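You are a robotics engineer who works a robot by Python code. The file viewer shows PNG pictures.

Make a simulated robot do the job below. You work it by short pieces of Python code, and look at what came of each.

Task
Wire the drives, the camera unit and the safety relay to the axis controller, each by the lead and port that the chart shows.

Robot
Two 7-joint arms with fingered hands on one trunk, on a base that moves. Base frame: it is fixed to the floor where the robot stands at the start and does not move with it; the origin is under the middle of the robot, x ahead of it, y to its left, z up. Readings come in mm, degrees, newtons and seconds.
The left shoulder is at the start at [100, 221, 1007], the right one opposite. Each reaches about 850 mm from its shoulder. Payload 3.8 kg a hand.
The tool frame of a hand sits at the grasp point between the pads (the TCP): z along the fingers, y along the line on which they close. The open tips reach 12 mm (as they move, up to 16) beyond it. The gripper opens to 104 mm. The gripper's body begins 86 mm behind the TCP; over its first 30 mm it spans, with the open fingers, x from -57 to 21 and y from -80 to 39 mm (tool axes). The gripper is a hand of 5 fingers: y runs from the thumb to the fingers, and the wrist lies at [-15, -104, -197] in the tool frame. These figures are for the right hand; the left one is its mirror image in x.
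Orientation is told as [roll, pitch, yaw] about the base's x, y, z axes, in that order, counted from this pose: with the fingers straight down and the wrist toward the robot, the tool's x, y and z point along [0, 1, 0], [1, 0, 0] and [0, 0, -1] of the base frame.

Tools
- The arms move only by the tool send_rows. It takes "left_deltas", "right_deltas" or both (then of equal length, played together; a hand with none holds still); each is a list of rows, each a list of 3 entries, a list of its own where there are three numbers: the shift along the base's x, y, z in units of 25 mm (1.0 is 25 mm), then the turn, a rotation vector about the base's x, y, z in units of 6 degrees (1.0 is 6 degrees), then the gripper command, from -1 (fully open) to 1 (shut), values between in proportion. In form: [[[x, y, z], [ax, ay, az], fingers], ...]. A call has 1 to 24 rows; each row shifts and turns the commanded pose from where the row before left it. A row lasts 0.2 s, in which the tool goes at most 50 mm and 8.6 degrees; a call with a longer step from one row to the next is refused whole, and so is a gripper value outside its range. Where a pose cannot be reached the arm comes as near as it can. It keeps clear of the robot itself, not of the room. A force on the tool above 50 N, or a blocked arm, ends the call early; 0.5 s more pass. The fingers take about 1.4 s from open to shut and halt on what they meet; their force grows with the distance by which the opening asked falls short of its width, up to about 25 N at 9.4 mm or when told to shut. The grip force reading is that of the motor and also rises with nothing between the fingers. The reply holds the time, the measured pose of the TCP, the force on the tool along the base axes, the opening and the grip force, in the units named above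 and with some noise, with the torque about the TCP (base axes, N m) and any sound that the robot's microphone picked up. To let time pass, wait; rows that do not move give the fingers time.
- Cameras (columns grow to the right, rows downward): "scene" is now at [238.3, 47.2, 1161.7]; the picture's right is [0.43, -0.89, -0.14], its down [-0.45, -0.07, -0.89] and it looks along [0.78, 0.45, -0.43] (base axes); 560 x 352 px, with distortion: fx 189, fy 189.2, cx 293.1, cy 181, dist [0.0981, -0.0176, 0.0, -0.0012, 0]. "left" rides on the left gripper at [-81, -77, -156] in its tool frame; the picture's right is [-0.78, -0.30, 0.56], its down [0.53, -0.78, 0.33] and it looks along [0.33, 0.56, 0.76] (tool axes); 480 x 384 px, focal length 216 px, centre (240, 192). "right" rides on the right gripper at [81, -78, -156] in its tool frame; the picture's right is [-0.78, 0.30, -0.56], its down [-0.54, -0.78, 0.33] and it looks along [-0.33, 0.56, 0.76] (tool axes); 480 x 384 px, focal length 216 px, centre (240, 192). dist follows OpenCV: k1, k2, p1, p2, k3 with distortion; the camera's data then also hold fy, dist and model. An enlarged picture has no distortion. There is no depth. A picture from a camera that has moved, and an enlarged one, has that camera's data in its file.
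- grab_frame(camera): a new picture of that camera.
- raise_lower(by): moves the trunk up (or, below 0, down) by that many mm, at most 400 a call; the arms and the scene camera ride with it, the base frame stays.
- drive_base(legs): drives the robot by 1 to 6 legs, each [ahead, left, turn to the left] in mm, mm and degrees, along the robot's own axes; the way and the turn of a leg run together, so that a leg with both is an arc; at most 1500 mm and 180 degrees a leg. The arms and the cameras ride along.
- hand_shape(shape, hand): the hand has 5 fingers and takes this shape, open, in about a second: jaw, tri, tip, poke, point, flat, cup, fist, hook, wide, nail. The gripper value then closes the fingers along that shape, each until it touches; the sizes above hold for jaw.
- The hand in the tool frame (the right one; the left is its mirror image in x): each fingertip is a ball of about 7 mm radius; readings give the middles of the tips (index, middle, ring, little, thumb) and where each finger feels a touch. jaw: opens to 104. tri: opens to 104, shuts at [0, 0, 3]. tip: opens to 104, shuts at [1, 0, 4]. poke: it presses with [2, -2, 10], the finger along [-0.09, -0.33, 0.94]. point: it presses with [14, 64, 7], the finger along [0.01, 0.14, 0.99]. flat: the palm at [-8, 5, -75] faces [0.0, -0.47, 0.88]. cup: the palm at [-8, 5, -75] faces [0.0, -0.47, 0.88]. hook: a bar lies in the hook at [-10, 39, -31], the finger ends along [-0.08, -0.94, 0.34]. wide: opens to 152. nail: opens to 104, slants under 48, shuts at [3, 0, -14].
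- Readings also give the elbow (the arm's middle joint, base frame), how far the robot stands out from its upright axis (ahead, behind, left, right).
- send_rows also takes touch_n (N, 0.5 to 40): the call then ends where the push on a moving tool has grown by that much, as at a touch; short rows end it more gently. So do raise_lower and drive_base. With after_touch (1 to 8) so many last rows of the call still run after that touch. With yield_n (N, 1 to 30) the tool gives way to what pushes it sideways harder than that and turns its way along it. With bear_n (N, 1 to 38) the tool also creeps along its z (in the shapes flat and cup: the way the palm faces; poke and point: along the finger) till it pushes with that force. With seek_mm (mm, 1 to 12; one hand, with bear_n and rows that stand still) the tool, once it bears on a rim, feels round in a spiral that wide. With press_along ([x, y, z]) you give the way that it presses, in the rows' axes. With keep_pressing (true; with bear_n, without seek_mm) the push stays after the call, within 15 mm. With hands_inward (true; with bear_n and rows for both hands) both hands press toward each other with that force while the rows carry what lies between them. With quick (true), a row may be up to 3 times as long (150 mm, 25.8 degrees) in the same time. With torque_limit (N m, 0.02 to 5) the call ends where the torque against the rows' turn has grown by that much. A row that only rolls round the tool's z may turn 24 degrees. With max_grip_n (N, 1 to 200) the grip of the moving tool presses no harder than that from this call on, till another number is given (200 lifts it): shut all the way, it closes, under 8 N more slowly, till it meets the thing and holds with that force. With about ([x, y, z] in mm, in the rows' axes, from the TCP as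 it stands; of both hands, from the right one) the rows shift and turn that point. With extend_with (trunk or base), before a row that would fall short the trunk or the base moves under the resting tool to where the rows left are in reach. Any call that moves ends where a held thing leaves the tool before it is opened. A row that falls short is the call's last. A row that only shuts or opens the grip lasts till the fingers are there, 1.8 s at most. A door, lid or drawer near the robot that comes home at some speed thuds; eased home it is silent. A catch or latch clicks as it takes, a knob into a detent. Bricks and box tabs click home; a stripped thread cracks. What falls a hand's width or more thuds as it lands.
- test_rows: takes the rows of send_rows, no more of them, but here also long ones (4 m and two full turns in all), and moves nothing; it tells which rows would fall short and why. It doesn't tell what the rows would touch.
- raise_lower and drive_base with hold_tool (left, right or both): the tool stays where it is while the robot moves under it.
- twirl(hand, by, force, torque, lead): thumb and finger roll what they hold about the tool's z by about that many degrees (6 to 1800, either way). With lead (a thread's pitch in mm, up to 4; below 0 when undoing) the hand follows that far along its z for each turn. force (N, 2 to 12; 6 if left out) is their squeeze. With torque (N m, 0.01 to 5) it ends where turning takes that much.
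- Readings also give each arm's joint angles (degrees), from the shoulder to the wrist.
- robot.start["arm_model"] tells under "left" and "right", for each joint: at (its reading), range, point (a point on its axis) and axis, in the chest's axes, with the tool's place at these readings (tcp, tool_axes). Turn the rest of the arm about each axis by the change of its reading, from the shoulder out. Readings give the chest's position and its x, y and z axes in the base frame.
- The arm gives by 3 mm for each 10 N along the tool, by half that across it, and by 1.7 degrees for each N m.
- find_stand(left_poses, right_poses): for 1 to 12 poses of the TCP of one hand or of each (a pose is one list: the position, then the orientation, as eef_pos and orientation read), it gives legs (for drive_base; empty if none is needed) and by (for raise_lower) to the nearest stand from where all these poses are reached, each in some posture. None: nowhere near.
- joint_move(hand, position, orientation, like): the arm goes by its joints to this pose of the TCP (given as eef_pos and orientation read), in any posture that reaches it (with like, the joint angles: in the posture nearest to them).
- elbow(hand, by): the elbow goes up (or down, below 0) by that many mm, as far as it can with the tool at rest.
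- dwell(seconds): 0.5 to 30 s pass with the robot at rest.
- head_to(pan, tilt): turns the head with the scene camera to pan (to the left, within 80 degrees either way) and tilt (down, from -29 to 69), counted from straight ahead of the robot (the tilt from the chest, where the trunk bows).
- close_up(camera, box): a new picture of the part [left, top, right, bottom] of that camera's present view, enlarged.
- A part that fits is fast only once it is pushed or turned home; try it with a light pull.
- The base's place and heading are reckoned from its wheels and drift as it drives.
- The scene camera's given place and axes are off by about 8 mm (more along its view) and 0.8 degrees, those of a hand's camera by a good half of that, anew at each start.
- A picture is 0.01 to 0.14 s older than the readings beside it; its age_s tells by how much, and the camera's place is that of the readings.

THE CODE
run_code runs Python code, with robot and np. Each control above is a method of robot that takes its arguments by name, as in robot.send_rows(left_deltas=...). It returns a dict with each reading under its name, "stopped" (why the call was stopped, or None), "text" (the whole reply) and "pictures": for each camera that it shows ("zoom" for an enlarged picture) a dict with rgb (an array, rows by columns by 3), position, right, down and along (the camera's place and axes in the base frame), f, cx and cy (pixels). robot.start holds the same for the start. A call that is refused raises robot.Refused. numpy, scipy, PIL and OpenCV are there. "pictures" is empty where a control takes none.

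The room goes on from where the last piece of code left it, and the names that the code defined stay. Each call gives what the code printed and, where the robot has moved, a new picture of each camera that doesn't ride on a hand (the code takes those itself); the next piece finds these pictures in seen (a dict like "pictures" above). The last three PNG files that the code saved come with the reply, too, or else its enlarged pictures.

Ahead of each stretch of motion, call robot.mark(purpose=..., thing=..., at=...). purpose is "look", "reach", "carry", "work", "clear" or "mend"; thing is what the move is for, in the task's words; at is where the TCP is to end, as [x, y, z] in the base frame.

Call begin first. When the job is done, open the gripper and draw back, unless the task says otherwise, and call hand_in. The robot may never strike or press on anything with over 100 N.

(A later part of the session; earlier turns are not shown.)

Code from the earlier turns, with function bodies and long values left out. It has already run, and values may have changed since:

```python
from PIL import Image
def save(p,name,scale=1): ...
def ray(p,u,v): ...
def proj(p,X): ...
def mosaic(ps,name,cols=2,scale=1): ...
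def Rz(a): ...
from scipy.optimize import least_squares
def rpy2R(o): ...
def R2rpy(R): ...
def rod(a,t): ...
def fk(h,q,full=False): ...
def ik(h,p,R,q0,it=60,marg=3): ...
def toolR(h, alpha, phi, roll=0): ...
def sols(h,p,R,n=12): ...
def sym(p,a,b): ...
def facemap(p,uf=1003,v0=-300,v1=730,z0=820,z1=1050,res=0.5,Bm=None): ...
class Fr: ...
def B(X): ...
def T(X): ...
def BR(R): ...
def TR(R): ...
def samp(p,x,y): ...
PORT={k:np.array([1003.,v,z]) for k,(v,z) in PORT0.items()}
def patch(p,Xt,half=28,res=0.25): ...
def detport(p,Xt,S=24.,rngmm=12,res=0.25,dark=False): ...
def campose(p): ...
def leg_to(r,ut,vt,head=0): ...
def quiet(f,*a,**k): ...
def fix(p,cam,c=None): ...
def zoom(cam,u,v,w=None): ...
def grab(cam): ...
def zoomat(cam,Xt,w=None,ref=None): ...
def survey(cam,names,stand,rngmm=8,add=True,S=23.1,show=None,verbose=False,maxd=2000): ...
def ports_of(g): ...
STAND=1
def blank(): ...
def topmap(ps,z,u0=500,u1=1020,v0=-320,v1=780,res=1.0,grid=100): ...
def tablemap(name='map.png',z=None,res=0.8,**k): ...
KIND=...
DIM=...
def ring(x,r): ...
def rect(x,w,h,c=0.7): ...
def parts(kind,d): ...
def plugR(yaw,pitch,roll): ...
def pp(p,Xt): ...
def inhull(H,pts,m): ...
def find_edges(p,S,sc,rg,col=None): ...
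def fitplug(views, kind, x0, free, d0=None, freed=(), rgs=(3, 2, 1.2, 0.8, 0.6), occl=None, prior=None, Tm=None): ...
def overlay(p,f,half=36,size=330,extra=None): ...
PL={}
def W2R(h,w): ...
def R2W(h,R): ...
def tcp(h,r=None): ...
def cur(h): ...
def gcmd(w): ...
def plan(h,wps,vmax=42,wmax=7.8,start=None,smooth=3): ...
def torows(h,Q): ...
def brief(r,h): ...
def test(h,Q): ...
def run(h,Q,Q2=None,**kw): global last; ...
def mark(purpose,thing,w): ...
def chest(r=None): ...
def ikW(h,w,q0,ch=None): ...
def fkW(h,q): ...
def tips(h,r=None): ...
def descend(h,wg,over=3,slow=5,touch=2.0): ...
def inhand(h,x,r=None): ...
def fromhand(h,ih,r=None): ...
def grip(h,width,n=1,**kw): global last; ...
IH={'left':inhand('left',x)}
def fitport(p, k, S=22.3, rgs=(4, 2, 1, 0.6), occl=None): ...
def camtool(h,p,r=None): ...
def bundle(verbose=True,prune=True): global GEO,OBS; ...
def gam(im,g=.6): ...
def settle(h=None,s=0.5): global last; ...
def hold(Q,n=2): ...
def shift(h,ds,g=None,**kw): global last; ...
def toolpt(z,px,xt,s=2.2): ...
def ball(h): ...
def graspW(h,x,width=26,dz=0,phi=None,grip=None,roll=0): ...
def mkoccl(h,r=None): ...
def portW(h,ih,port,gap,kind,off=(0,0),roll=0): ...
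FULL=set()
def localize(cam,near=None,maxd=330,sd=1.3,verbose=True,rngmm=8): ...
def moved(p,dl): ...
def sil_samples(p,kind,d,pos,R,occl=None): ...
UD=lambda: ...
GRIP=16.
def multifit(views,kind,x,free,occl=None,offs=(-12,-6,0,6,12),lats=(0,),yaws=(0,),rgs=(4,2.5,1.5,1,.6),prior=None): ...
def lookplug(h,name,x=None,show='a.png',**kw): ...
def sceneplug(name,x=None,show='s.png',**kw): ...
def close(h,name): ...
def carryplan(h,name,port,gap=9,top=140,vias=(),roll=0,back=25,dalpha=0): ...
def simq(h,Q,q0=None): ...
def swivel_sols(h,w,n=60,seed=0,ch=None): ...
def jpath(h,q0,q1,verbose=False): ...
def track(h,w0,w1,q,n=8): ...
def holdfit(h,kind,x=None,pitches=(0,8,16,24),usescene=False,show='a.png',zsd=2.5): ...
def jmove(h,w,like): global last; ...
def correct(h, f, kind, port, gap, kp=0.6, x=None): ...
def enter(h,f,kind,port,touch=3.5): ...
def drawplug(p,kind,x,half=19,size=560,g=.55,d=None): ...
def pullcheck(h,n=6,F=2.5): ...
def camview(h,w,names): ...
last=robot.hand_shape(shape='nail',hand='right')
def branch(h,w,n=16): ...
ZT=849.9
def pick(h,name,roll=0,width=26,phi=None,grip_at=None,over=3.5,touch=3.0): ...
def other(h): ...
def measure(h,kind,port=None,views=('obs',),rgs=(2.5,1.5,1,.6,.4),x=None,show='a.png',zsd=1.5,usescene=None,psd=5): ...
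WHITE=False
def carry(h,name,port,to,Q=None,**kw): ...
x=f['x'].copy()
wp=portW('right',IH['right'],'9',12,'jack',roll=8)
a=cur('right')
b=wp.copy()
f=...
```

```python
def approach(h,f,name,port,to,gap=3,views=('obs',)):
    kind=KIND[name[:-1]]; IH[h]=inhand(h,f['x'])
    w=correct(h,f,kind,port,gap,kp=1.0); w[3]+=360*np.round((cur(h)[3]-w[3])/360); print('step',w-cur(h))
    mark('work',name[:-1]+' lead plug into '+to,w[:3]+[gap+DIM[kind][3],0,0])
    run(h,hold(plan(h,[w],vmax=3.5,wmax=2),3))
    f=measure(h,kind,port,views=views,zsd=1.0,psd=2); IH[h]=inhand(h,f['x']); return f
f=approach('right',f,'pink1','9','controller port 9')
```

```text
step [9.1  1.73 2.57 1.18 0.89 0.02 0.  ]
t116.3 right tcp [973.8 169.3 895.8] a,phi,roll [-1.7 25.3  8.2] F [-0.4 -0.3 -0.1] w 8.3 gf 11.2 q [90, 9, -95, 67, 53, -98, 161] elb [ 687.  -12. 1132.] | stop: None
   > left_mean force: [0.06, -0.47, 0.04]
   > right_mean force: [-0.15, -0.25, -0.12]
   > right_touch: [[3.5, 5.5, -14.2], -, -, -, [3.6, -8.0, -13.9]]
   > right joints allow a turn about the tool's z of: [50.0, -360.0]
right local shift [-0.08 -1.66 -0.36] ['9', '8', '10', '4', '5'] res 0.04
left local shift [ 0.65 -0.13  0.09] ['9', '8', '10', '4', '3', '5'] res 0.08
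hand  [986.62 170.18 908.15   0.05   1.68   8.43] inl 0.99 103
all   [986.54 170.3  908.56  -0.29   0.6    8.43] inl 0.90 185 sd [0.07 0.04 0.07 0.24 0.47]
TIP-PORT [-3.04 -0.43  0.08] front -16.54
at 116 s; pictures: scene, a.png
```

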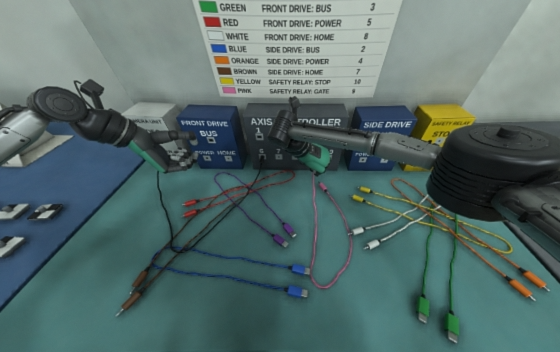

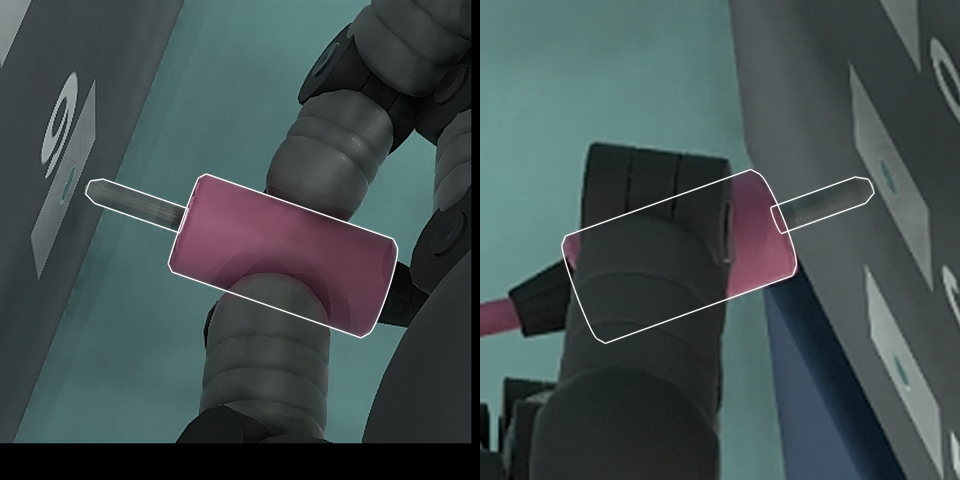

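```python
def enter(h,f,kind,port,touch=5,views=('obs',)):
    t=f['tip']; u0=tcp(h)[0][0]; gap=-t[0]
    n=min(int(np.ceil((gap+DIM[kind][3]+1)/1.2)),22)
    shift(h,[[0.8,-t[1]*.5,-t[2]*.5]]*2+[[1.2,0,0]]*(n-1),touch_n=touch)
    snap='snap' in last['text'] or 'click' in last['text']
    settle(); depth=tcp(h)[0][0]-u0-gap; print('hand went in by %.1f'%depth, 'mean F',Rz(Fr.th).T@np.array(last[h+'_mean force']))
    x=fromhand(h,IH[h]); x[0]-=1.0
    f=measure(h,kind,port,views=views,zsd=1.0,psd=3,x=x,rgs=(3.5,2.5,1.5,1,.6,.4)); f['snap']=snap; return f
f=enter('right',f,'jack','9')
```

```text
t119.3 right tcp [985.  169.7 894.9] a,phi,roll [-1.2 25.6  8.2] F [-0.9 -0.4 -1.2] w 8.0 gf 25.0 q [90, 8, -95, 63, 53, -97, 159] elb [ 686.   -6. 1127.] | stop: stopped in row 12 (right hand): the force on the tool changed by as much as was asked; the commanded pose now lies on the row's line, as far along as the tool got
   > right_touch: [[4.0, 6.2, -11.9], -, -, -, [3.1, -7.7, -12.7]]
   > right joints allow a turn about the tool's z of: [30.0, -360.0]
   > stopped in row 12 (right hand): the force on the tool changed by as much as was asked; the commanded pose now lies on the row's line, as far along as the tool got
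hand went in by 8.2 mean F [-1.28 -1.03 -0.9 ]
right local shift [ 0.61  0.16 -0.77] ['9', '8', '10', '4', '5'] res 0.05
left local shift [ 0.75 -0.19  0.14] ['9', '8', '10', '4', '3', '5'] res 0.07
hand  [995.71 168.97 909.91   0.9    1.77   8.42] inl 0.97 62
all   [995.72 168.74 909.13   0.64   0.93   8.42] inl 0.93 105 sd [0.09 0.07 0.09 0.38 0.84]
TIP-PORT [6.83 0.05 0.31] front -6.66
at 120 s; pictures: scene, a.png
```

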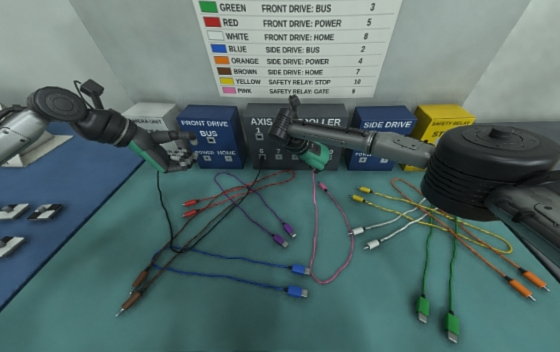

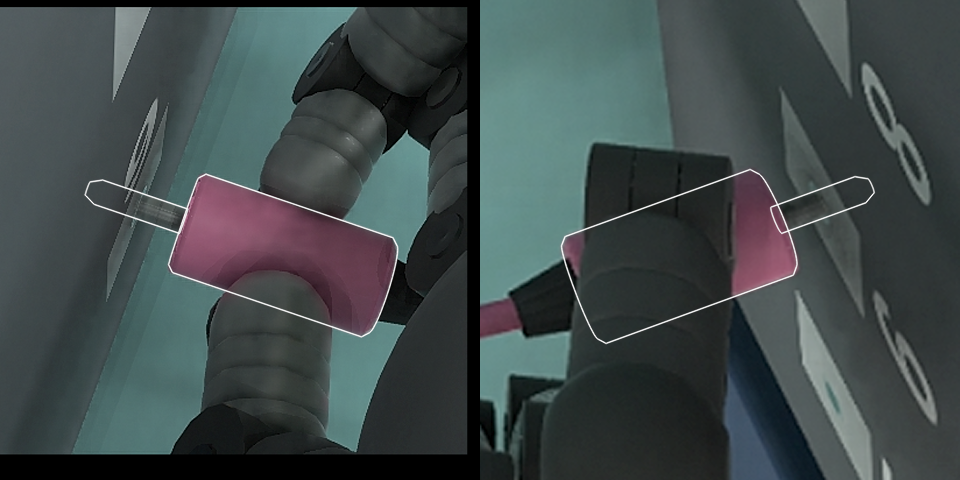

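```python
def home(h,f,kind,port,F=17,n=8,views=('obs',),adj=(0,0)):
    IH[h]=inhand(h,f['x'])
    shift(h,[[0,adj[0]/2,adj[1]/2]]*2+[[0,0,0]]*(n-2),bear_n=F,press_along=UD())
    heard=[l for l in last['text'].split('\n') if l.startswith('heard')]
    x=fromhand(h,IH[h]); x[1]=PORT[port][1]; x[2]=PORT[port][2]; x[3]=0; x[4]=0
    if heard: x[0]=1002.6
    settle()
    f=measure(h,kind,port,views=views,zsd=1.0,psd=3,x=x,rgs=(3.5,2.5,1.5,1,.6,.4)); f['snap']=bool(heard); return f
f=home('right',f,'jack','9')
```

```text
t121.7 right tcp [993.5 170.3 896.6] a,phi,roll [-1.4 25.4  8.1] F [-11.   -2.6  -0.4] w 8.4 gf 25.0 q [90, 6, -94, 59, 52, -96, 157] elb [ 685.    6. 1129.] | stop: None
   > left_mean force: [-0.07, 0.1, -0.04]
   > right_mean force: [-7.47, -4.36, -0.43]
   > right_touch: [[4.0, 6.0, -11.6], -, -, -, [2.9, -6.9, -13.0]]
   > right joints allow a turn about the tool's z of: [40.0, -250.0]
   > heard: snap
right no port seen
left local shift [ 0.92  0.01 -0.89] ['9', '8', '10', '4', '3', '5'] res 0.09
hand  [1001.65  169.74  908.38    0.17   -0.25    8.32] inl 0.97 38
all   [1002.56  169.89  908.81    0.43    0.55    8.32] inl 0.75 59 sd [0.12 0.14 0.17 0.62 1.73]
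TIP-PORT [13.06  0.99  0.67] front -0.44
at 122 s; pictures: scene, a.png
```

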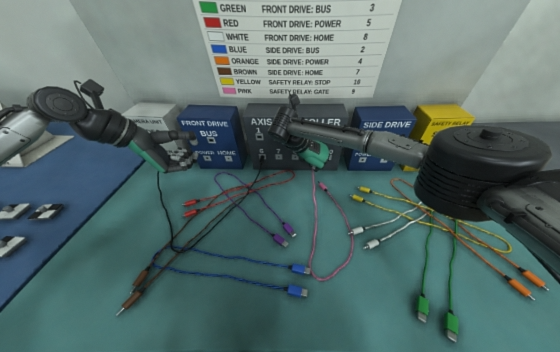

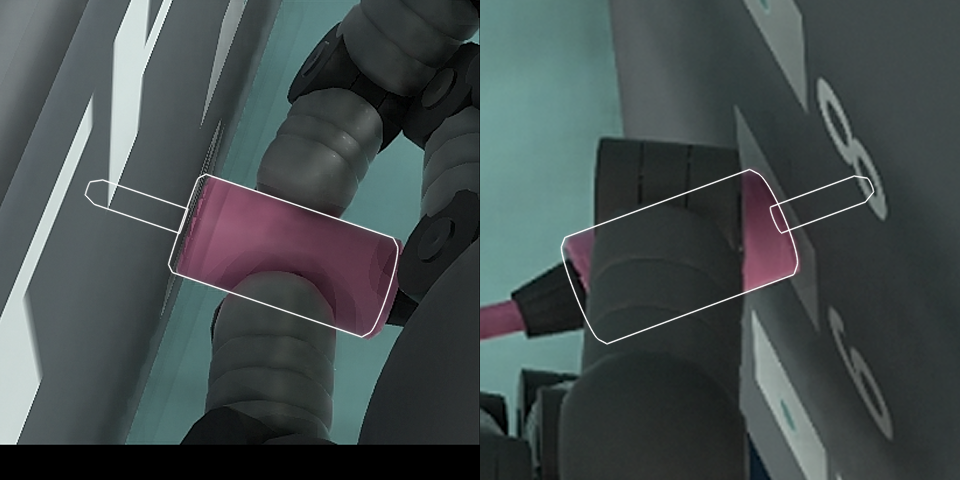

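```python
def finish(h,name,port,width=24):
    du,Fu=pullcheck(h,7)
    if du<-7: print('CAME LOOSE'); return False
    FULL.add(port); mark('clear',name[:-1]+' lead plug',cur(h)[:3]+[-14,0,24]); grip(h,width); return True
def localmap(u,v,half=90,name='m.png',cam='scene',res=0.3):
    ref=grab(cam); z=zoomat(cam,[u,v,ZT+7],130)
    Image.fromarray(topmap([ref,z],ZT+7,u-half,u+half,v-half*1.3,v+half*1.3,res,grid=20)).save(name)
finish('right','pink1','9')
localmap(890,130)
```

```text
t123.7 right tcp [990.3 170.1 896.9] a,phi,roll [-1.2 25.4  8.2] F [ 3.4 -1.1  0.1] w 7.4 gf 24.9 q [90, 7, -94, 61, 52, -97, 158] elb [ 686.    0. 1126.] | stop: None
   > left_mean force: [-0.08, -0.02, -0.11]
   > right_mean force: [0.64, -0.86, -0.15]
   > right_touch: [[5.2, 5.1, -11.6], -, -, -, [4.0, -7.6, -12.9]]
   > right joints allow a turn about the tool's z of: [40.0, -260.0]
pull: hand moved -3.2, force 3.4
t125.2 right tcp [988.1 170.6 896.9] a,phi,roll [-1.2 25.4  8.1] F [-0.3  0.5 -0.9] w 24.8 gf 0.1 q [90, 7, -94, 61, 52, -97, 158] elb [ 686.    0. 1126.] | stop: None
   > left_mean force: [0.13, 0.19, 0.04]
   > right_mean force: [0.92, -0.17, 0.26]
   > right joints allow a turn about the tool's z of: [40.0, -260.0]
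at 125 s; pictures: scene, m.png
```

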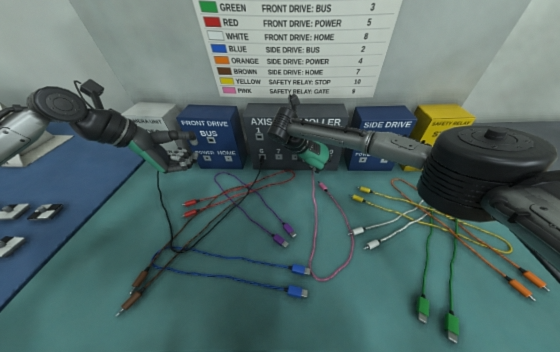

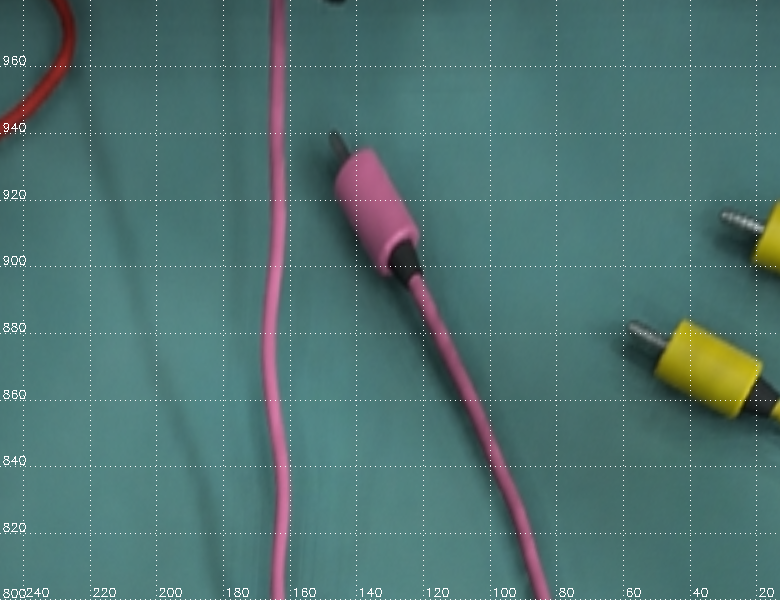

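```python
f=sceneplug('pink2',(929,141,28),show=None)
def hover(h,name,vias=(),dz=32,lift=True,alpha=None,width=26,roll=0,Q2=None,vmax=34,dry=False,phi=None):
    wh=graspW(h,PL[name],dz=dz,width=width,roll=roll,phi=phi); c=cur(h)
    wh[3]+=360*np.round(((c[3] if alpha is None else alpha)-wh[3])/360)
    W=[];vm=[]
    if lift: a=c.copy(); a[:3]+=[-14,0,26]; W.append(a); vm.append(12); c=a
    for v in vias:
        v=np.array(v,float); W.append(v); vm.append(vmax); c=v
    b=wh.copy(); b[2]+=26; b[:2]+=(c[:2]-wh[:2])*min(0.15,12/max(np.linalg.norm(c[:2]-wh[:2]),1)); W+= [b,wh]; vm+=[vmax,14]
    Q=plan(h,W,vmax=vm)
    idx=np.round(np.linspace(0,len(Q)-1,min(25,len(Q)))).astype(int); t=robot.test_rows(**{h+'_deltas':torows(h,Q[idx])})
    if 'every row is in reach' not in t['text'] or dry: print(t['text']); simq(h,Q); return None
    mark('reach',name[:-1]+' lead plug',graspW(h,PL[name]))
    run(h,hold(Q,3),Q2)
    return lookplug(h,name,offs=(-6,0,6))
f=hover('right','pink2',width=24,roll=3)
```

```text
pink2 scene [928.61 141.04 856.75  29.89] inl 0.95 128
t128.5 right tcp [919.3 135.8 877.4] a,phi,roll [29.8 28.3  3.2] F [-0.2  0.3 -0.4] w 24.8 gf 0.0 q [90, 33, -102, 103, 39, -86, 150] elb [ 656. -128. 1133.] | stop: None
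   > left_mean force: [0.04, 0.07, -0.02]
   > right_mean force: [0.08, 0.21, -0.07]
   > right joints allow a turn about the tool's z of: [60.0, -360.0]
pink2 hand [930.13 143.04 856.75  29.64] inl 0.97 117
at 128 s; pictures: scene, a.png
```

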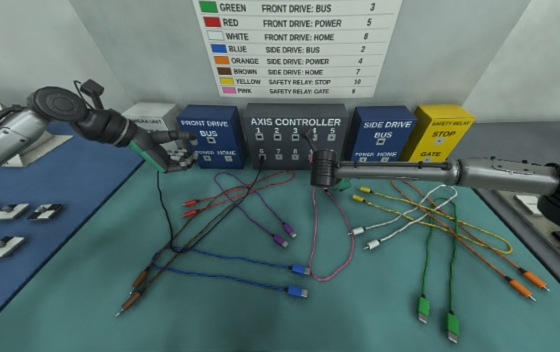

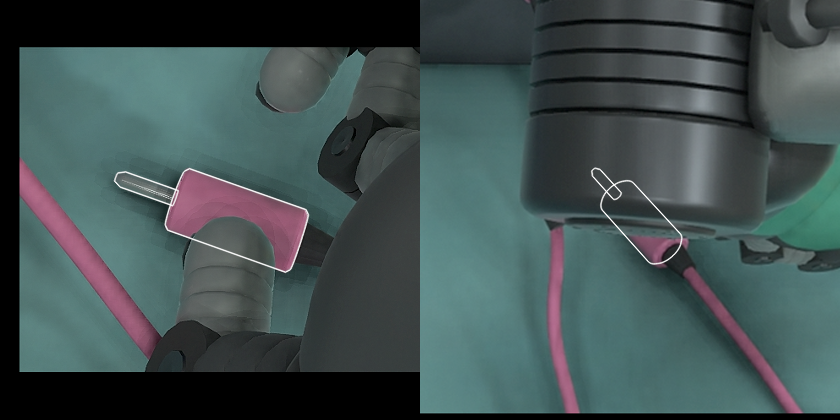

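```python
f=pick('right','pink2',roll=2,width=24)
save({'rgb':gam(zoomat('left',PORT['9']-[30,0,10],90)['rgb'],.8)},'b.png',1.2)
```

```text
t131.6 right tcp [920.1 138.4 843.6] a,phi,roll [29.7 27.6  2.2] F [ 0.4 -0.6  1.5] w 25.2 gf 0.1 q [88, 30, -104, 99, 36, -84, 151] elb [ 657. -117. 1116.] | stop: stopped in row 13 (right hand): the force on the tool changed by as much as was asked; the commanded pose now lies on the row's line, as far along as the tool got
   > right_touch: [-, [-10.1, 2.5, -24.2], -, -, -]
   > right joints allow a turn about the tool's z of: [70.0, -360.0]
   > stopped in row 13 (right hand): the force on the tool changed by as much as was asked; the commanded pose now lies on the row's line, as far along as the tool got
ball heights [6.94 9.  ]
t133.8 right tcp [920.  138.7 843.2] a,phi,roll [29.8 27.7  2.1] F [-0.2 -0.2  3.1] w 6.6 gf 24.9 q [88, 30, -104, 99, 36, -84, 152] elb [ 657. -117. 1116.] | stop: None
   > left_mean force: [-0.21, -0.17, -0.2]
   > right_mean force: [-0.52, -0.4, 3.25]
   > right_touch: [[3.0, 4.6, -11.2], -, -, -, [4.1, -8.0, -11.4]]
   > right joints allow a turn about the tool's z of: [70.0, -360.0]
t134.3 right tcp [920.  138.7 843.2] a,phi,roll [29.8 27.7  2.1] F [-1.2 -0.3  3.5] w 6.6 gf 25.0 q [88, 30, -104, 99, 36, -84, 152] elb [ 657. -117. 1116.] | stop: None
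   > left_mean force: [-0.05, 0.4, -0.43]
   > right_mean force: [-0.26, -0.27, 3.44]
   > right_touch: [[3.0, 4.2, -11.3], -, -, -, [3.9, -7.7, -11.6]]
ball heights [6.65 8.8 ]
hand  [929.76 144.27 856.71  32.95  -0.09   0.  ] inl 0.86 71
in hand [16.25 -0.5  -6.71] yaw rel 3.1
at 134 s; pictures: scene, a.png, b.png
```

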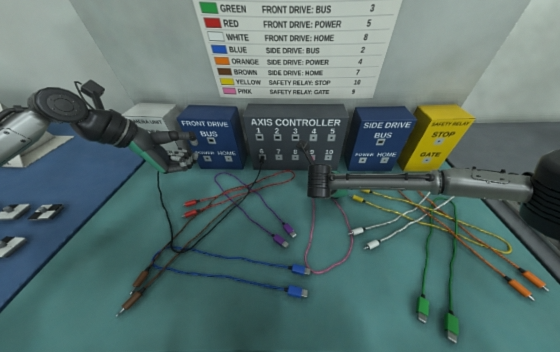

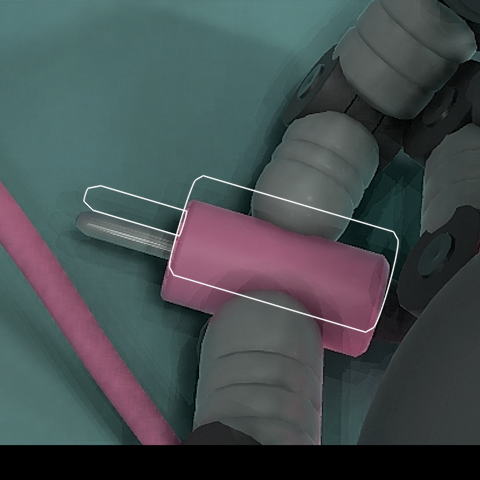

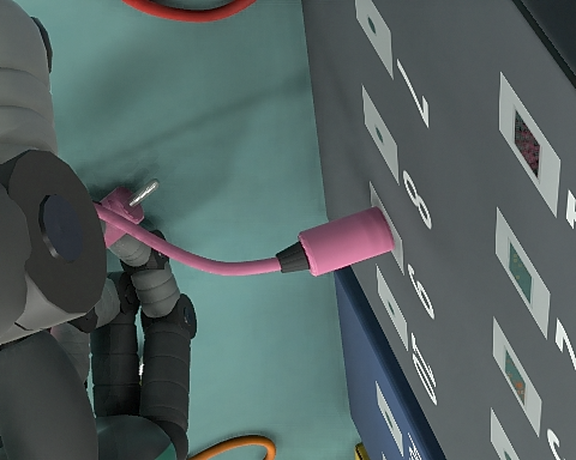

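```python
def gripfit(h,name,show='a.png'):
    kind=KIND[name[:-1]]; x=PL[name].copy(); mid=tips(h)[[0,4]].mean(0); R=plugR(*x[3:]); x[:3]+=R[:,1]*((mid-x[:3])@R[:,1])
    zh=zoomat(h,x[:3]-R[:,0]*2,90); x0=x.copy()
    pr=lambda xx,dd:np.r_[xx[4]/3,xx[5]/3,((xx[:3]-plugR(*xx[3:])[:,0]*GRIP)[2]-x0[2])/0.5]
    f=multifit([zh],kind,x,[0,1,2,3,4]+([] if kind in('jack','barrel') else [5]),occl=mkoccl(h),offs=(-2,2),lats=(-1.5,1.5),rgs=(2.5,1.5,1,.6,.4),prior=pr)
    IH[h]=inhand(h,f['x']); print('grip',f['x'],'inl %.2f'%f['inl'],f['n'],'in hand',IH[h][0],'yaw rel',((f['x'][3]-cur(h)[3]+180)%360-180).round(1))
    if show: Image.fromarray(gam(overlay(zh,f,size=480,half=32,extra='w' if WHITE else None),.8)).save(show)
    return f
def close(h,name):
    grip(h,0,n=3,bear_n=3,press_along=[0,0,-1]); settle(h)
    print('ball heights',tips(h)[[0,4],2]-ZT); return gripfit(h,name)
f=gripfit('right','pink2','b.png')
if f['inl']>0.9 and carry('right','pink2','GATE','safety relay GATE',gap=12,top=150,roll=0):
    f=measure('right','jack','GATE',views=('obs','scene'))
```

```text
grip [927.68 147.38 856.78  32.98   0.1    0.  ] inl 0.95 101 in hand [15.99 -4.23 -6.78] yaw rel 3.2
t140.2 right tcp [ 966.4 -206.1  883. ] a,phi,roll [-3.4 27.9 -0.6] F [-0.6  1.4  0.3] w 6.1 gf 12.4 q [91, 57, -101, 85, 42, -80, 144] elb [ 582. -224. 1145.] | stop: None
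   > left_mean force: [-0.03, 0.32, 0.51]
   > right_mean force: [-0.02, -0.19, 0.24]
   > right_touch: [[3.6, 5.5, -12.8], -, -, -, [1.5, -8.0, -13.5]]
   > right joints allow a turn about the tool's z of: [70.0, -360.0]
right local shift [ 0.15 -1.4  -0.42] ['GATE', 'STOP'] res 0.02
left local shift [ 0.4   0.07 -0.58] ['sHOME', 'sBUS', 'sPOW', '10'] res 0.19
scene local shift [-0.   -0.04 -0.11] ['sHOME', 'sBUS', 'sPOW', '10'] res 0.06
hand  [ 977.71 -201.96  896.54   -0.19    2.18   -2.71] inl 0.95 102
all   [ 977.88 -203.25  893.88   -0.42    1.17   -2.71] inl 0.87 202 sd [0.07 0.05 0.05 0.32 0.35]
TIP-PORT [-11.47  -3.74  -4.53] front -24.97
at 141 s; pictures: scene, b.png, a.png
```

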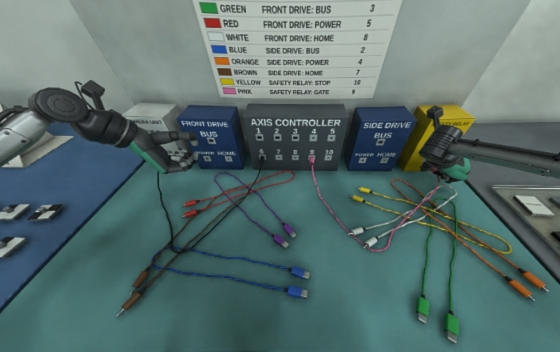

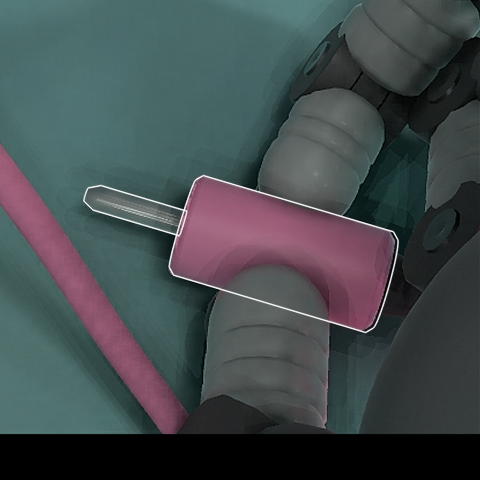

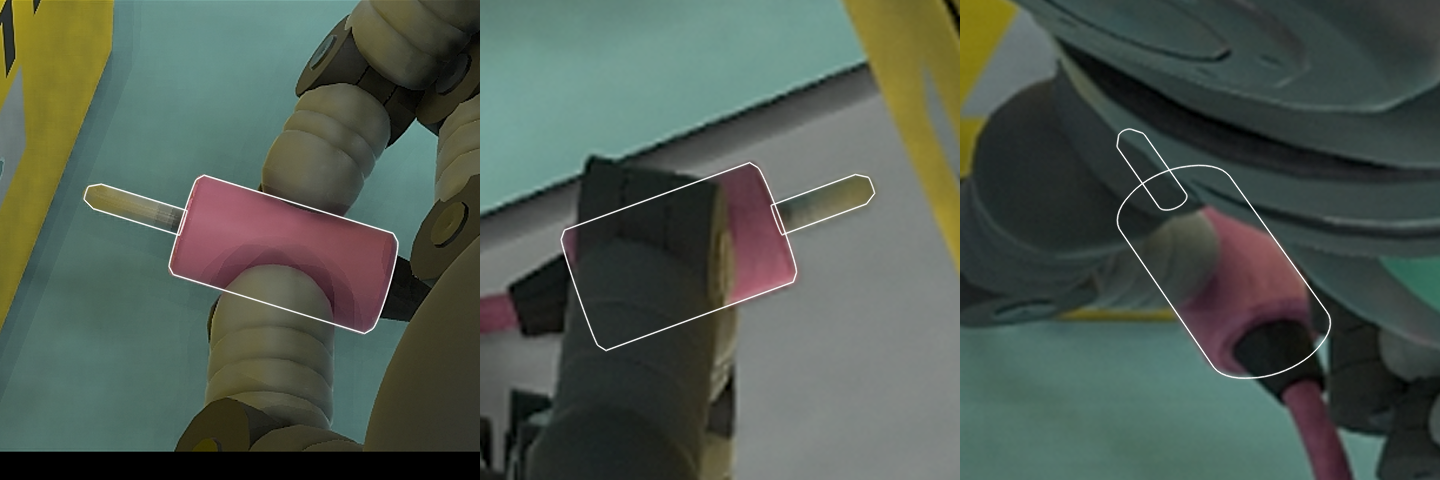

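```python
def seat(h,f):
    mid=tips(h)[[0,4]].mean(0); nn=plugR(*f['x'][3:])[:,0]; cc=f['x'][:3]+nn*((mid-f['x'][:3])@nn)-mid
    print('pinch behind front %.1f'%((f['x'][:3]-mid)@nn),'axis off tips',cc)
seat('right',f)
f=approach('right',f,'pink2','GATE','safety relay GATE',views=('obs','scene')); seat('right',f)
```

```text
pinch behind front 15.8 axis off tips [ 0.05  1.29 -2.18]
step [ 8.27  3.56  5.04  0.43 -1.17 -0.06  0.  ]
t142.9 right tcp [ 974.1 -202.   889.2] a,phi,roll [-2.9 26.8 -0.4] F [-0.2  0.5 -0.1] w 5.3 gf 11.5 q [92, 55, -101, 83, 43, -80, 141] elb [ 585. -217. 1142.] | stop: None
   > left_mean force: [-0.15, 0.17, -0.22]
   > right_mean force: [-0.38, 0.41, -0.15]
   > right_touch: [[2.9, 4.5, -10.0], -, -, -, [1.7, -8.0, -11.7]]
   > right joints allow a turn about the tool's z of: [70.0, -220.0]
right local shift [ 0.48 -0.85  0.81] ['STOP'] res 0.01
left local shift [ 0.39 -0.01 -0.56] ['sHOME', 'sBUS', 'sPOW', '10'] res 0.18
scene local shift [-0.01 -0.02 -0.1 ] ['sHOME', 'sBUS', 'sPOW', '10'] res 0.06
hand  [ 986.98 -197.88  900.17    4.67    0.72   -2.45] inl 0.48 71
all   [ 987.24 -197.78  898.12   -1.67    0.42   -2.45] inl 0.49 168 sd [0.08 0.11 0.09 0.54 0.49]
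TIP-PORT [-1.79  1.98  0.77] front -15.28
pinch behind front 16.4 axis off tips [ 0.08  1.56 -4.51]
at 143 s; pictures: scene, a.png
```

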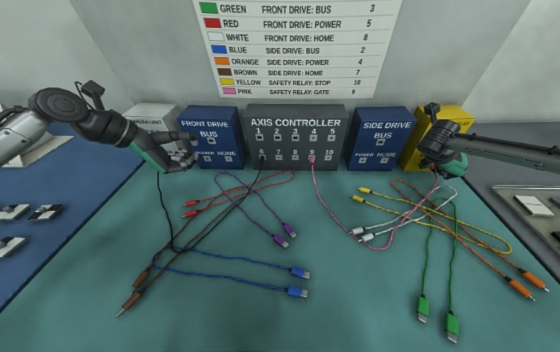

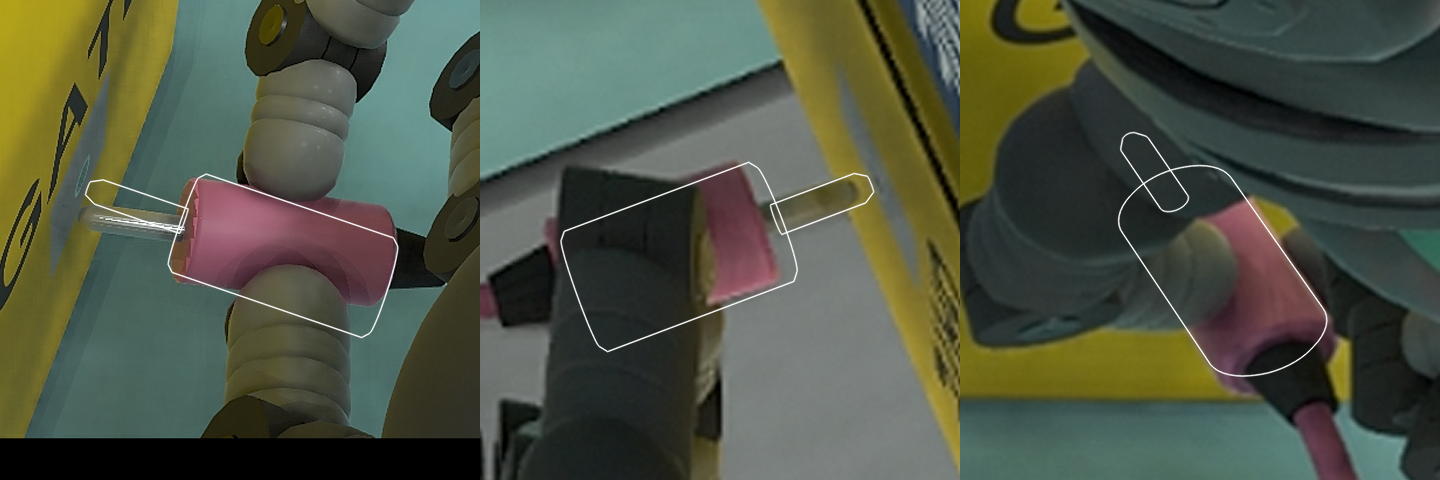

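```python
def refit(h,f,kind,port,yaws=(-10,0,10),pits=(0,10),dzs=(0,-3),show='a.png'):
    best=None; oc=mkoccl(h); x=f['x']; c=x[:3]-plugR(*x[3:])[:,0]*GRIP
    free=[0,1,2,3,4] if kind in('jack','barrel') else [0,1,2,3,4,5]
    for a in yaws:
        for b in pits:
            for dz in dzs:
                x0=x.copy(); x0[3]+=a; x0[4]+=b; x0[:3]=c+[0,0,dz]+plugR(*x0[3:])[:,0]*GRIP
                g=fitplug(f['views'],kind,x0,free,rgs=(3,2,1.4,1,.7,.5),occl=oc); s=(2*g['inl']-1)*g['n']
                if best is None or s>best[0]: best=(s,g)
    g=best[1]; g['dh']=f['dh']; g['views']=f['views']; g['xh']=g['x']
    g['tip']=g['x'][:3]+g['dh']+plugR(*g['x'][3:])[:,0]*DIM[kind][3]-PORT[port]
    print('refit',g['x'],'inl %.2f'%g['inl'],g['n'],'TIP-PORT',g['tip'])
    mosaic([gam(overlay(z,g,size=480,half=32,extra='w' if WHITE else None),.8) for z in g['views']],show,len(g['views'])); return g
f=refit('right',f,'jack','GATE',yaws=(5,12)); seat('right',f); print(last['right_fingertips'])
```

```text
refit [ 987.26 -196.61  898.06   13.42    7.19   -2.45] inl 0.76 197 TIP-PORT [-2.23  6.65  2.29]
pinch behind front 15.9 axis off tips [ 1.17 -1.41 -6.45]
[[4.7, 8.4, -12.8], [-7.6, -1.4, -59.0], [-25.1, -4.0, -64.4], [-37.0, -5.8, -70.3], [1.0, -14.2, -14.2]]
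at 143 s; pictures: a.png
```

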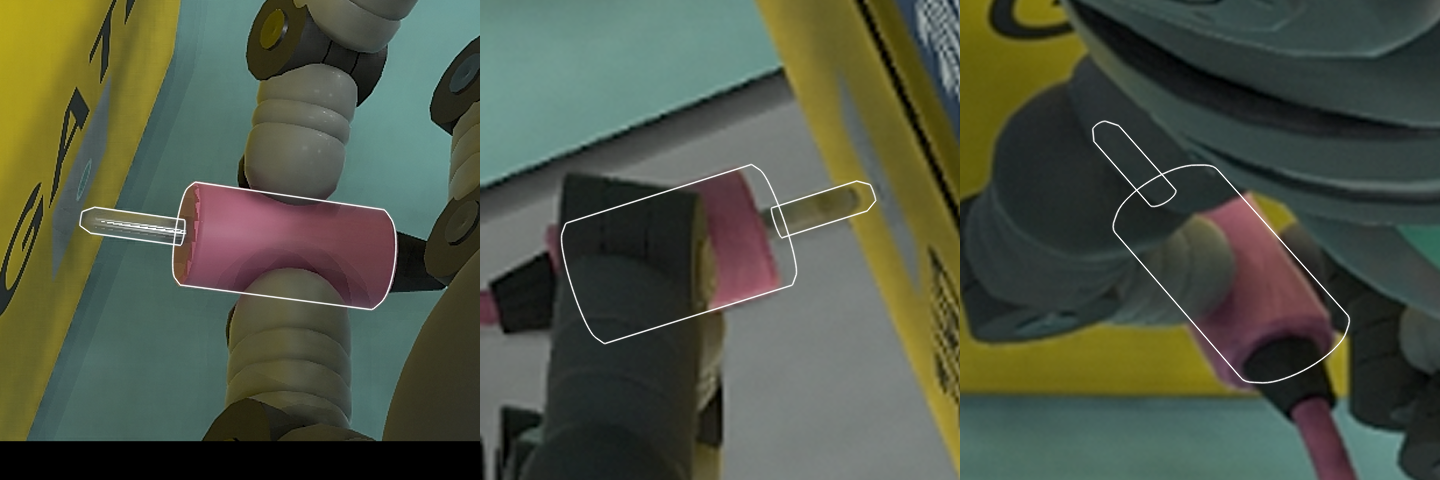

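```python
settle('right'); print(last['right_fingertips'])
X=PORT['GATE']-[30,0,15]
mosaic([gam(zoomat('right',X,120)['rgb'],.8),gam(zoomat('left',X)['rgb'],.8),gam(zoomat('scene',X,70)['rgb'],.8)],'a.png',3)
```

```text
t143.5 right tcp [ 974.1 -202.1  889.2] a,phi,roll [-2.9 26.8 -0.4] F [-0.6 -0.1 -0.1] w 5.5 gf 11.0 q [92, 55, -101, 83, 43, -80, 141] elb [ 585. -217. 1142.] | stop: None
   > left_mean force: [0.32, -0.02, 0.17]
   > right_mean force: [0.05, 0.1, 0.28]
   > right_touch: [[2.7, 5.0, -10.5], -, -, -, [1.2, -8.4, -11.5]]
[[4.7, 8.8, -13.5], [-7.6, -1.4, -59.0], [-25.1, -4.0, -64.4], [-37.0, -5.8, -70.3], [1.9, -13.6, -15.2]]
at 144 s; pictures: scene, a.png
```

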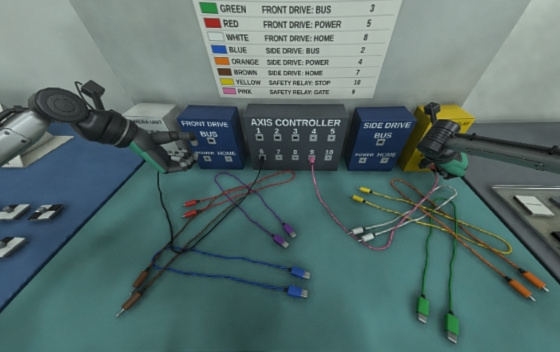

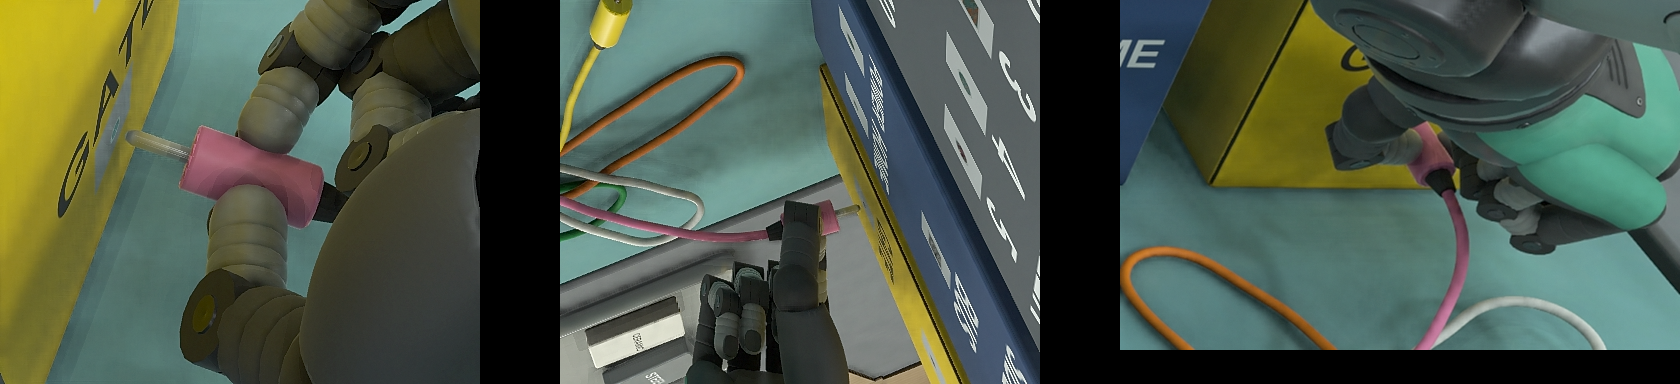

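```python
f=measure('right','jack','GATE',views=('obs','scene'),rgs=(3.5,2.5,1.5,1,.6,.4),show='b.png'); seat('right',f)
settle('right')
f=measure('right','jack','GATE',views=('obs','scene'),rgs=(3.5,2.5,1.5,1,.6,.4)); seat('right',f)
```

```text
right local shift [ 0.44 -0.8   0.94] ['GATE', 'STOP'] res 0.01
left local shift [ 0.36 -0.03 -0.56] ['sHOME', 'sBUS', 'sPOW', '10'] res 0.18
scene local shift [-0.02 -0.03 -0.1 ] ['sHOME', 'sBUS', 'sPOW', '10'] res 0.06
hand  [ 985.71 -198.62  898.58   -0.47    2.92   -2.45] inl 0.97 108
all   [ 985.73 -199.15  897.43   -0.04    3.86   -2.45] inl 0.88 227 sd [0.06 0.05 0.05 0.25 0.3 ]
TIP-PORT [-3.37  1.04  1.  ] front -16.84
pinch behind front 14.6 axis off tips [ 0.47  0.31 -7.03]
t144.0 right tcp [ 974.1 -202.1  889.2] a,phi,roll [-2.9 26.8 -0.4] F [-0.4 -0.1  0.3] w 5.5 gf 10.9 q [92, 55, -101, 83, 43, -80, 141] elb [ 585. -217. 1142.] | stop: None
   > left_mean force: [0.07, -0.17, -0.11]
   > right_mean force: [-0.09, 0.65, 0.01]
   > right_touch: [[2.6, 5.2, -10.8], -, -, -, [2.1, -7.5, -12.6]]
right local shift [ 0.49 -0.9   0.78] ['GATE', 'STOP'] res 0.01
left local shift [ 0.39 -0.03 -0.55] ['sHOME', 'sBUS', 'sPOW', '10'] res 0.18
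scene local shift [-0.02 -0.03 -0.1 ] ['sHOME', 'sBUS', 'sPOW', '10'] res 0.06
hand  [ 985.7  -198.54  898.7    -0.48    2.97   -2.45] inl 0.93 106
all   [ 985.73 -199.07  897.54    0.03    3.93   -2.45] inl 0.85 228 sd [0.06 0.05 0.05 0.25 0.3 ]
TIP-PORT [-3.32  1.03  0.98] front -16.79
pinch behind front 14.6 axis off tips [ 0.48  0.37 -6.94]
at 144 s; pictures: scene, b.png, a.png
```

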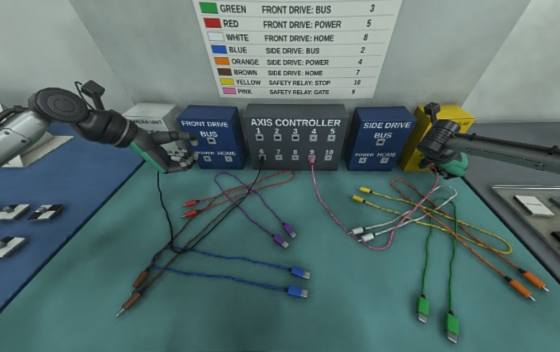

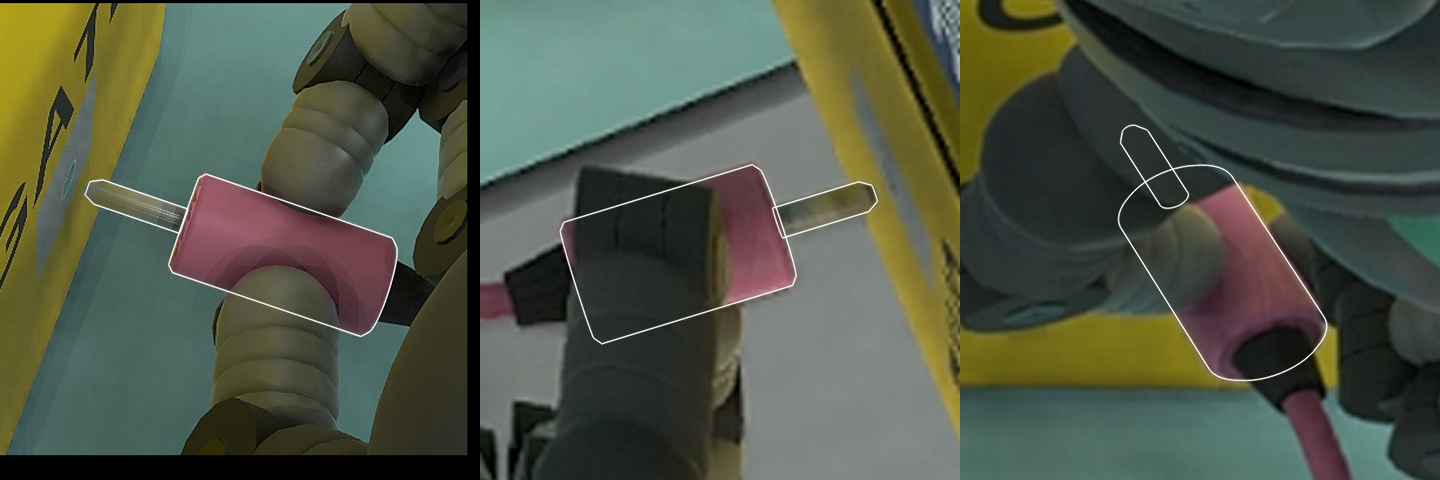

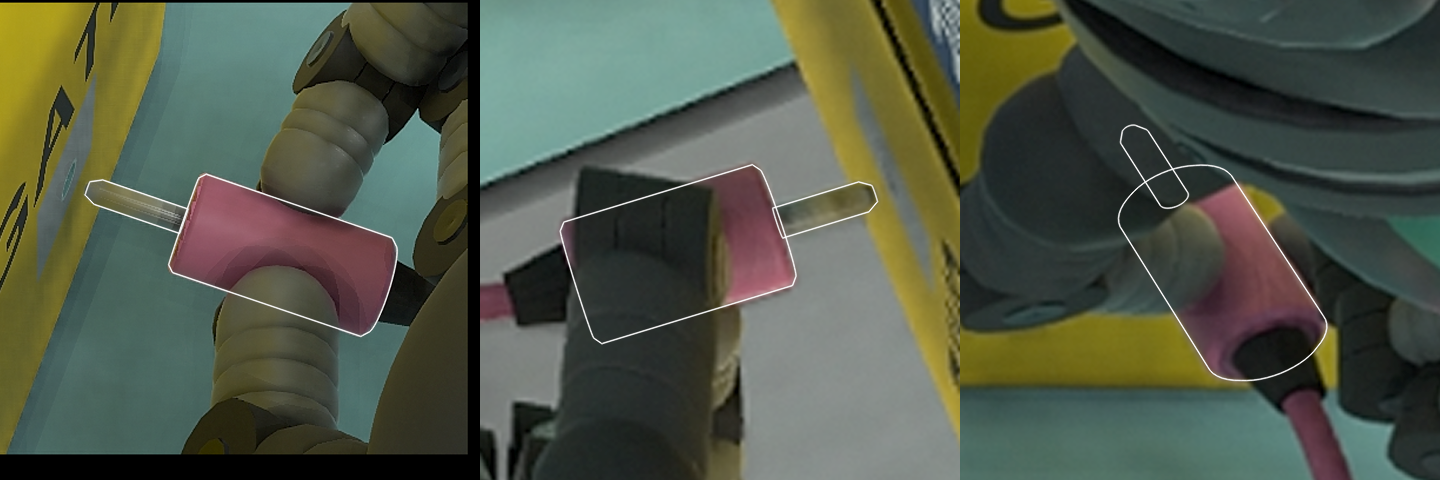

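```python
f=approach('right',f,'pink2','GATE','safety relay GATE',gap=2.2,views=('obs','scene')); seat('right',f)
def good(f,tol=0.9): return f['inl']>0.75 and np.hypot(*f['tip'][1:])<tol and abs(f['x'][3])<2.5 and abs(f['x'][4])<2.5
if good(f,1.1): f=enter('right',f,'jack','GATE',touch=4,views=('obs','scene')); seat('right',f)
```

```text
step [ 0.54 -1.02  0.77  0.   -3.93 -0.2   0.  ]
t145.3 right tcp [ 975.6 -202.7  889.9] a,phi,roll [-3.  22.8 -0.9] F [ 0.   0.4 -0.1] w 5.5 gf 11.3 q [92, 53, -100, 80, 46, -82, 137] elb [ 593. -214. 1145.] | stop: None
   > left_mean force: [0.12, -0.16, -0.12]
   > right_mean force: [0.06, 0.17, -0.55]
   > right_touch: [[3.3, 4.8, -11.1], -, -, -, [1.3, -7.9, -12.5]]
   > right joints allow a turn about the tool's z of: [70.0, -100.0]
right no port seen
left local shift [ 0.38  0.   -0.57] ['sHOME', 'sBUS', 'sPOW', '10'] res 0.17
scene local shift [-0.04 -0.04 -0.07] ['sHOME', 'sBUS', 'sPOW', '10'] res 0.08
hand  [ 988.36 -200.7   897.52   -0.12   -0.01   -2.75] inl 0.99 100
all   [ 987.22 -200.16  898.85    0.8     0.29   -2.75] inl 0.77 210 sd [0.08 0.05 0.05 0.32 0.3 ]
TIP-PORT [-2.28  1.03  0.65] front -15.78
pinch behind front 14.0 axis off tips [ 0.03 -0.37 -5.58]
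at 145 s; pictures: scene, a.png
```

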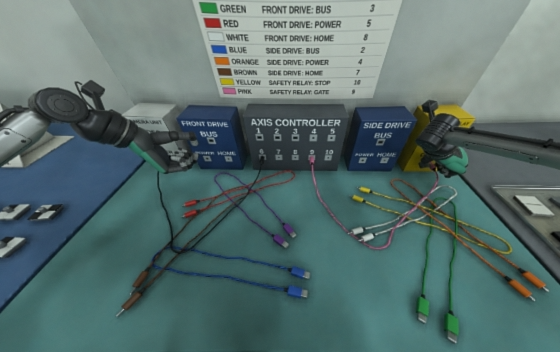

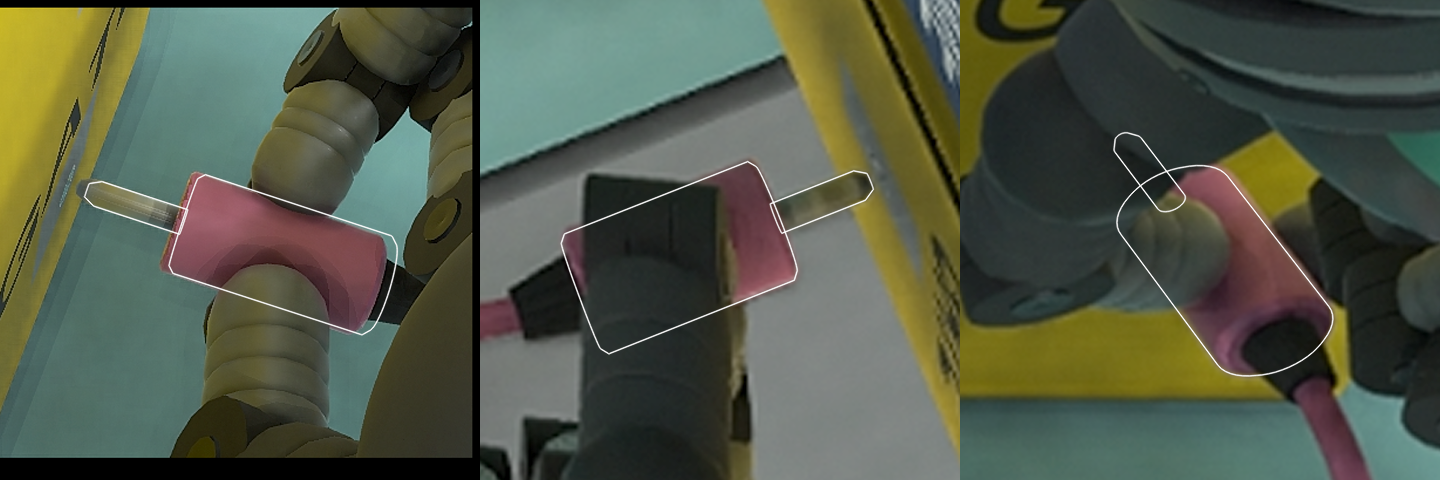

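```python
def survey2(cam,names,maxd):
    ref=grab(cam); H,W=ref['rgb'].shape[:2]; out={}; cu=T(ref['position'])[0]
    for k in names:
        X=B(PORT[k]); u,v=proj(ref,X); dist=np.linalg.norm(X-ref['position'])
        if not(8<u<W-8 and 8<v<H-8) or (X-ref['position'])@ref['along']<50 or dist>maxd or cu>1000: continue
        z=zoom(cam,u,v); best=None; graz=(1003-cu)/dist
        dus=[0] if graz>0.2 else (np.arange(-2,2.01,0.5) if graz>0.1 else np.arange(-2.2,2.21,0.2))
        for du in dus:
            if cu+du>1001.5: continue
            d=detport(moved(z,np.array([du,0,0])),PORT[k],22.3,6,dark=k in('VIDEO','cPOW'))
            e=abs(d['w']-22.3)+0.5*abs(d['h']-22.3)
            if d['ok'] and abs(d['w']-22.3)<0.9 and abs(d['h']-22.3)<1.6 and d['q']>0.6 and (best is None or e<best[0]): best=(e,d)
        if best: out[k]=dict(cam=cam,stand=STAND,p=z['raw'],port=k,px=best[1]['px'])
    return out
def localize(cam,near=None,maxd=330,sd=1.3,verbose=True,rngmm=8):
    names=[k for k in PORT if k not in FULL]
    if near is not None: names=sorted(names,key=lambda k:np.linalg.norm(PORT[k]-near))[:6]
    o=survey2(cam,names,maxd if cam!='scene' else 2000)
    if not o:
        print(cam,'no port seen'); return np.zeros(3),o
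    def res(dl):
        e=[]
        for k,ob in o.items():
            org,d=ray(fix(ob['p'],cam),*ob['px']); org=T(org)+dl; d=Rz(Fr.th).T@d; w=PORT[k]-org
            e+=list((w-d*(w@d))/0.12)
        return np.r_[e,dl/sd]
    s=least_squares(res,np.zeros(3),loss='soft_l1',f_scale=2)
    if verbose: print(cam,'local shift',s.x,list(o),'res %.2f'%(np.abs(res(s.x)[:-3]).max()*.12))
    return s.x,o
f=measure('right','jack','GATE',views=('obs','scene'),zsd=1,psd=2); seat('right',f)
```

```text
right local shift [-0.77 -0.73  0.47] ['STOP'] res 0.01
left local shift [ 0.38  0.01 -0.57] ['sHOME', 'sBUS', 'sPOW', '10'] res 0.17
scene local shift [-0.05 -0.04 -0.06] ['sHOME', 'sBUS', 'sPOW', '10'] res 0.08
hand  [ 988.34 -200.13  898.75   -0.07    0.21   -2.75] inl 0.94 100
all   [ 988.24 -200.46  898.05    0.11    0.5    -2.75] inl 0.85 206 sd [0.08 0.05 0.05 0.28 0.34]
TIP-PORT [-2.04 -0.16  0.37] front -15.53
pinch behind front 15.0 axis off tips [ 0.06 -0.51 -6.44]
at 145 s; pictures: a.png
```

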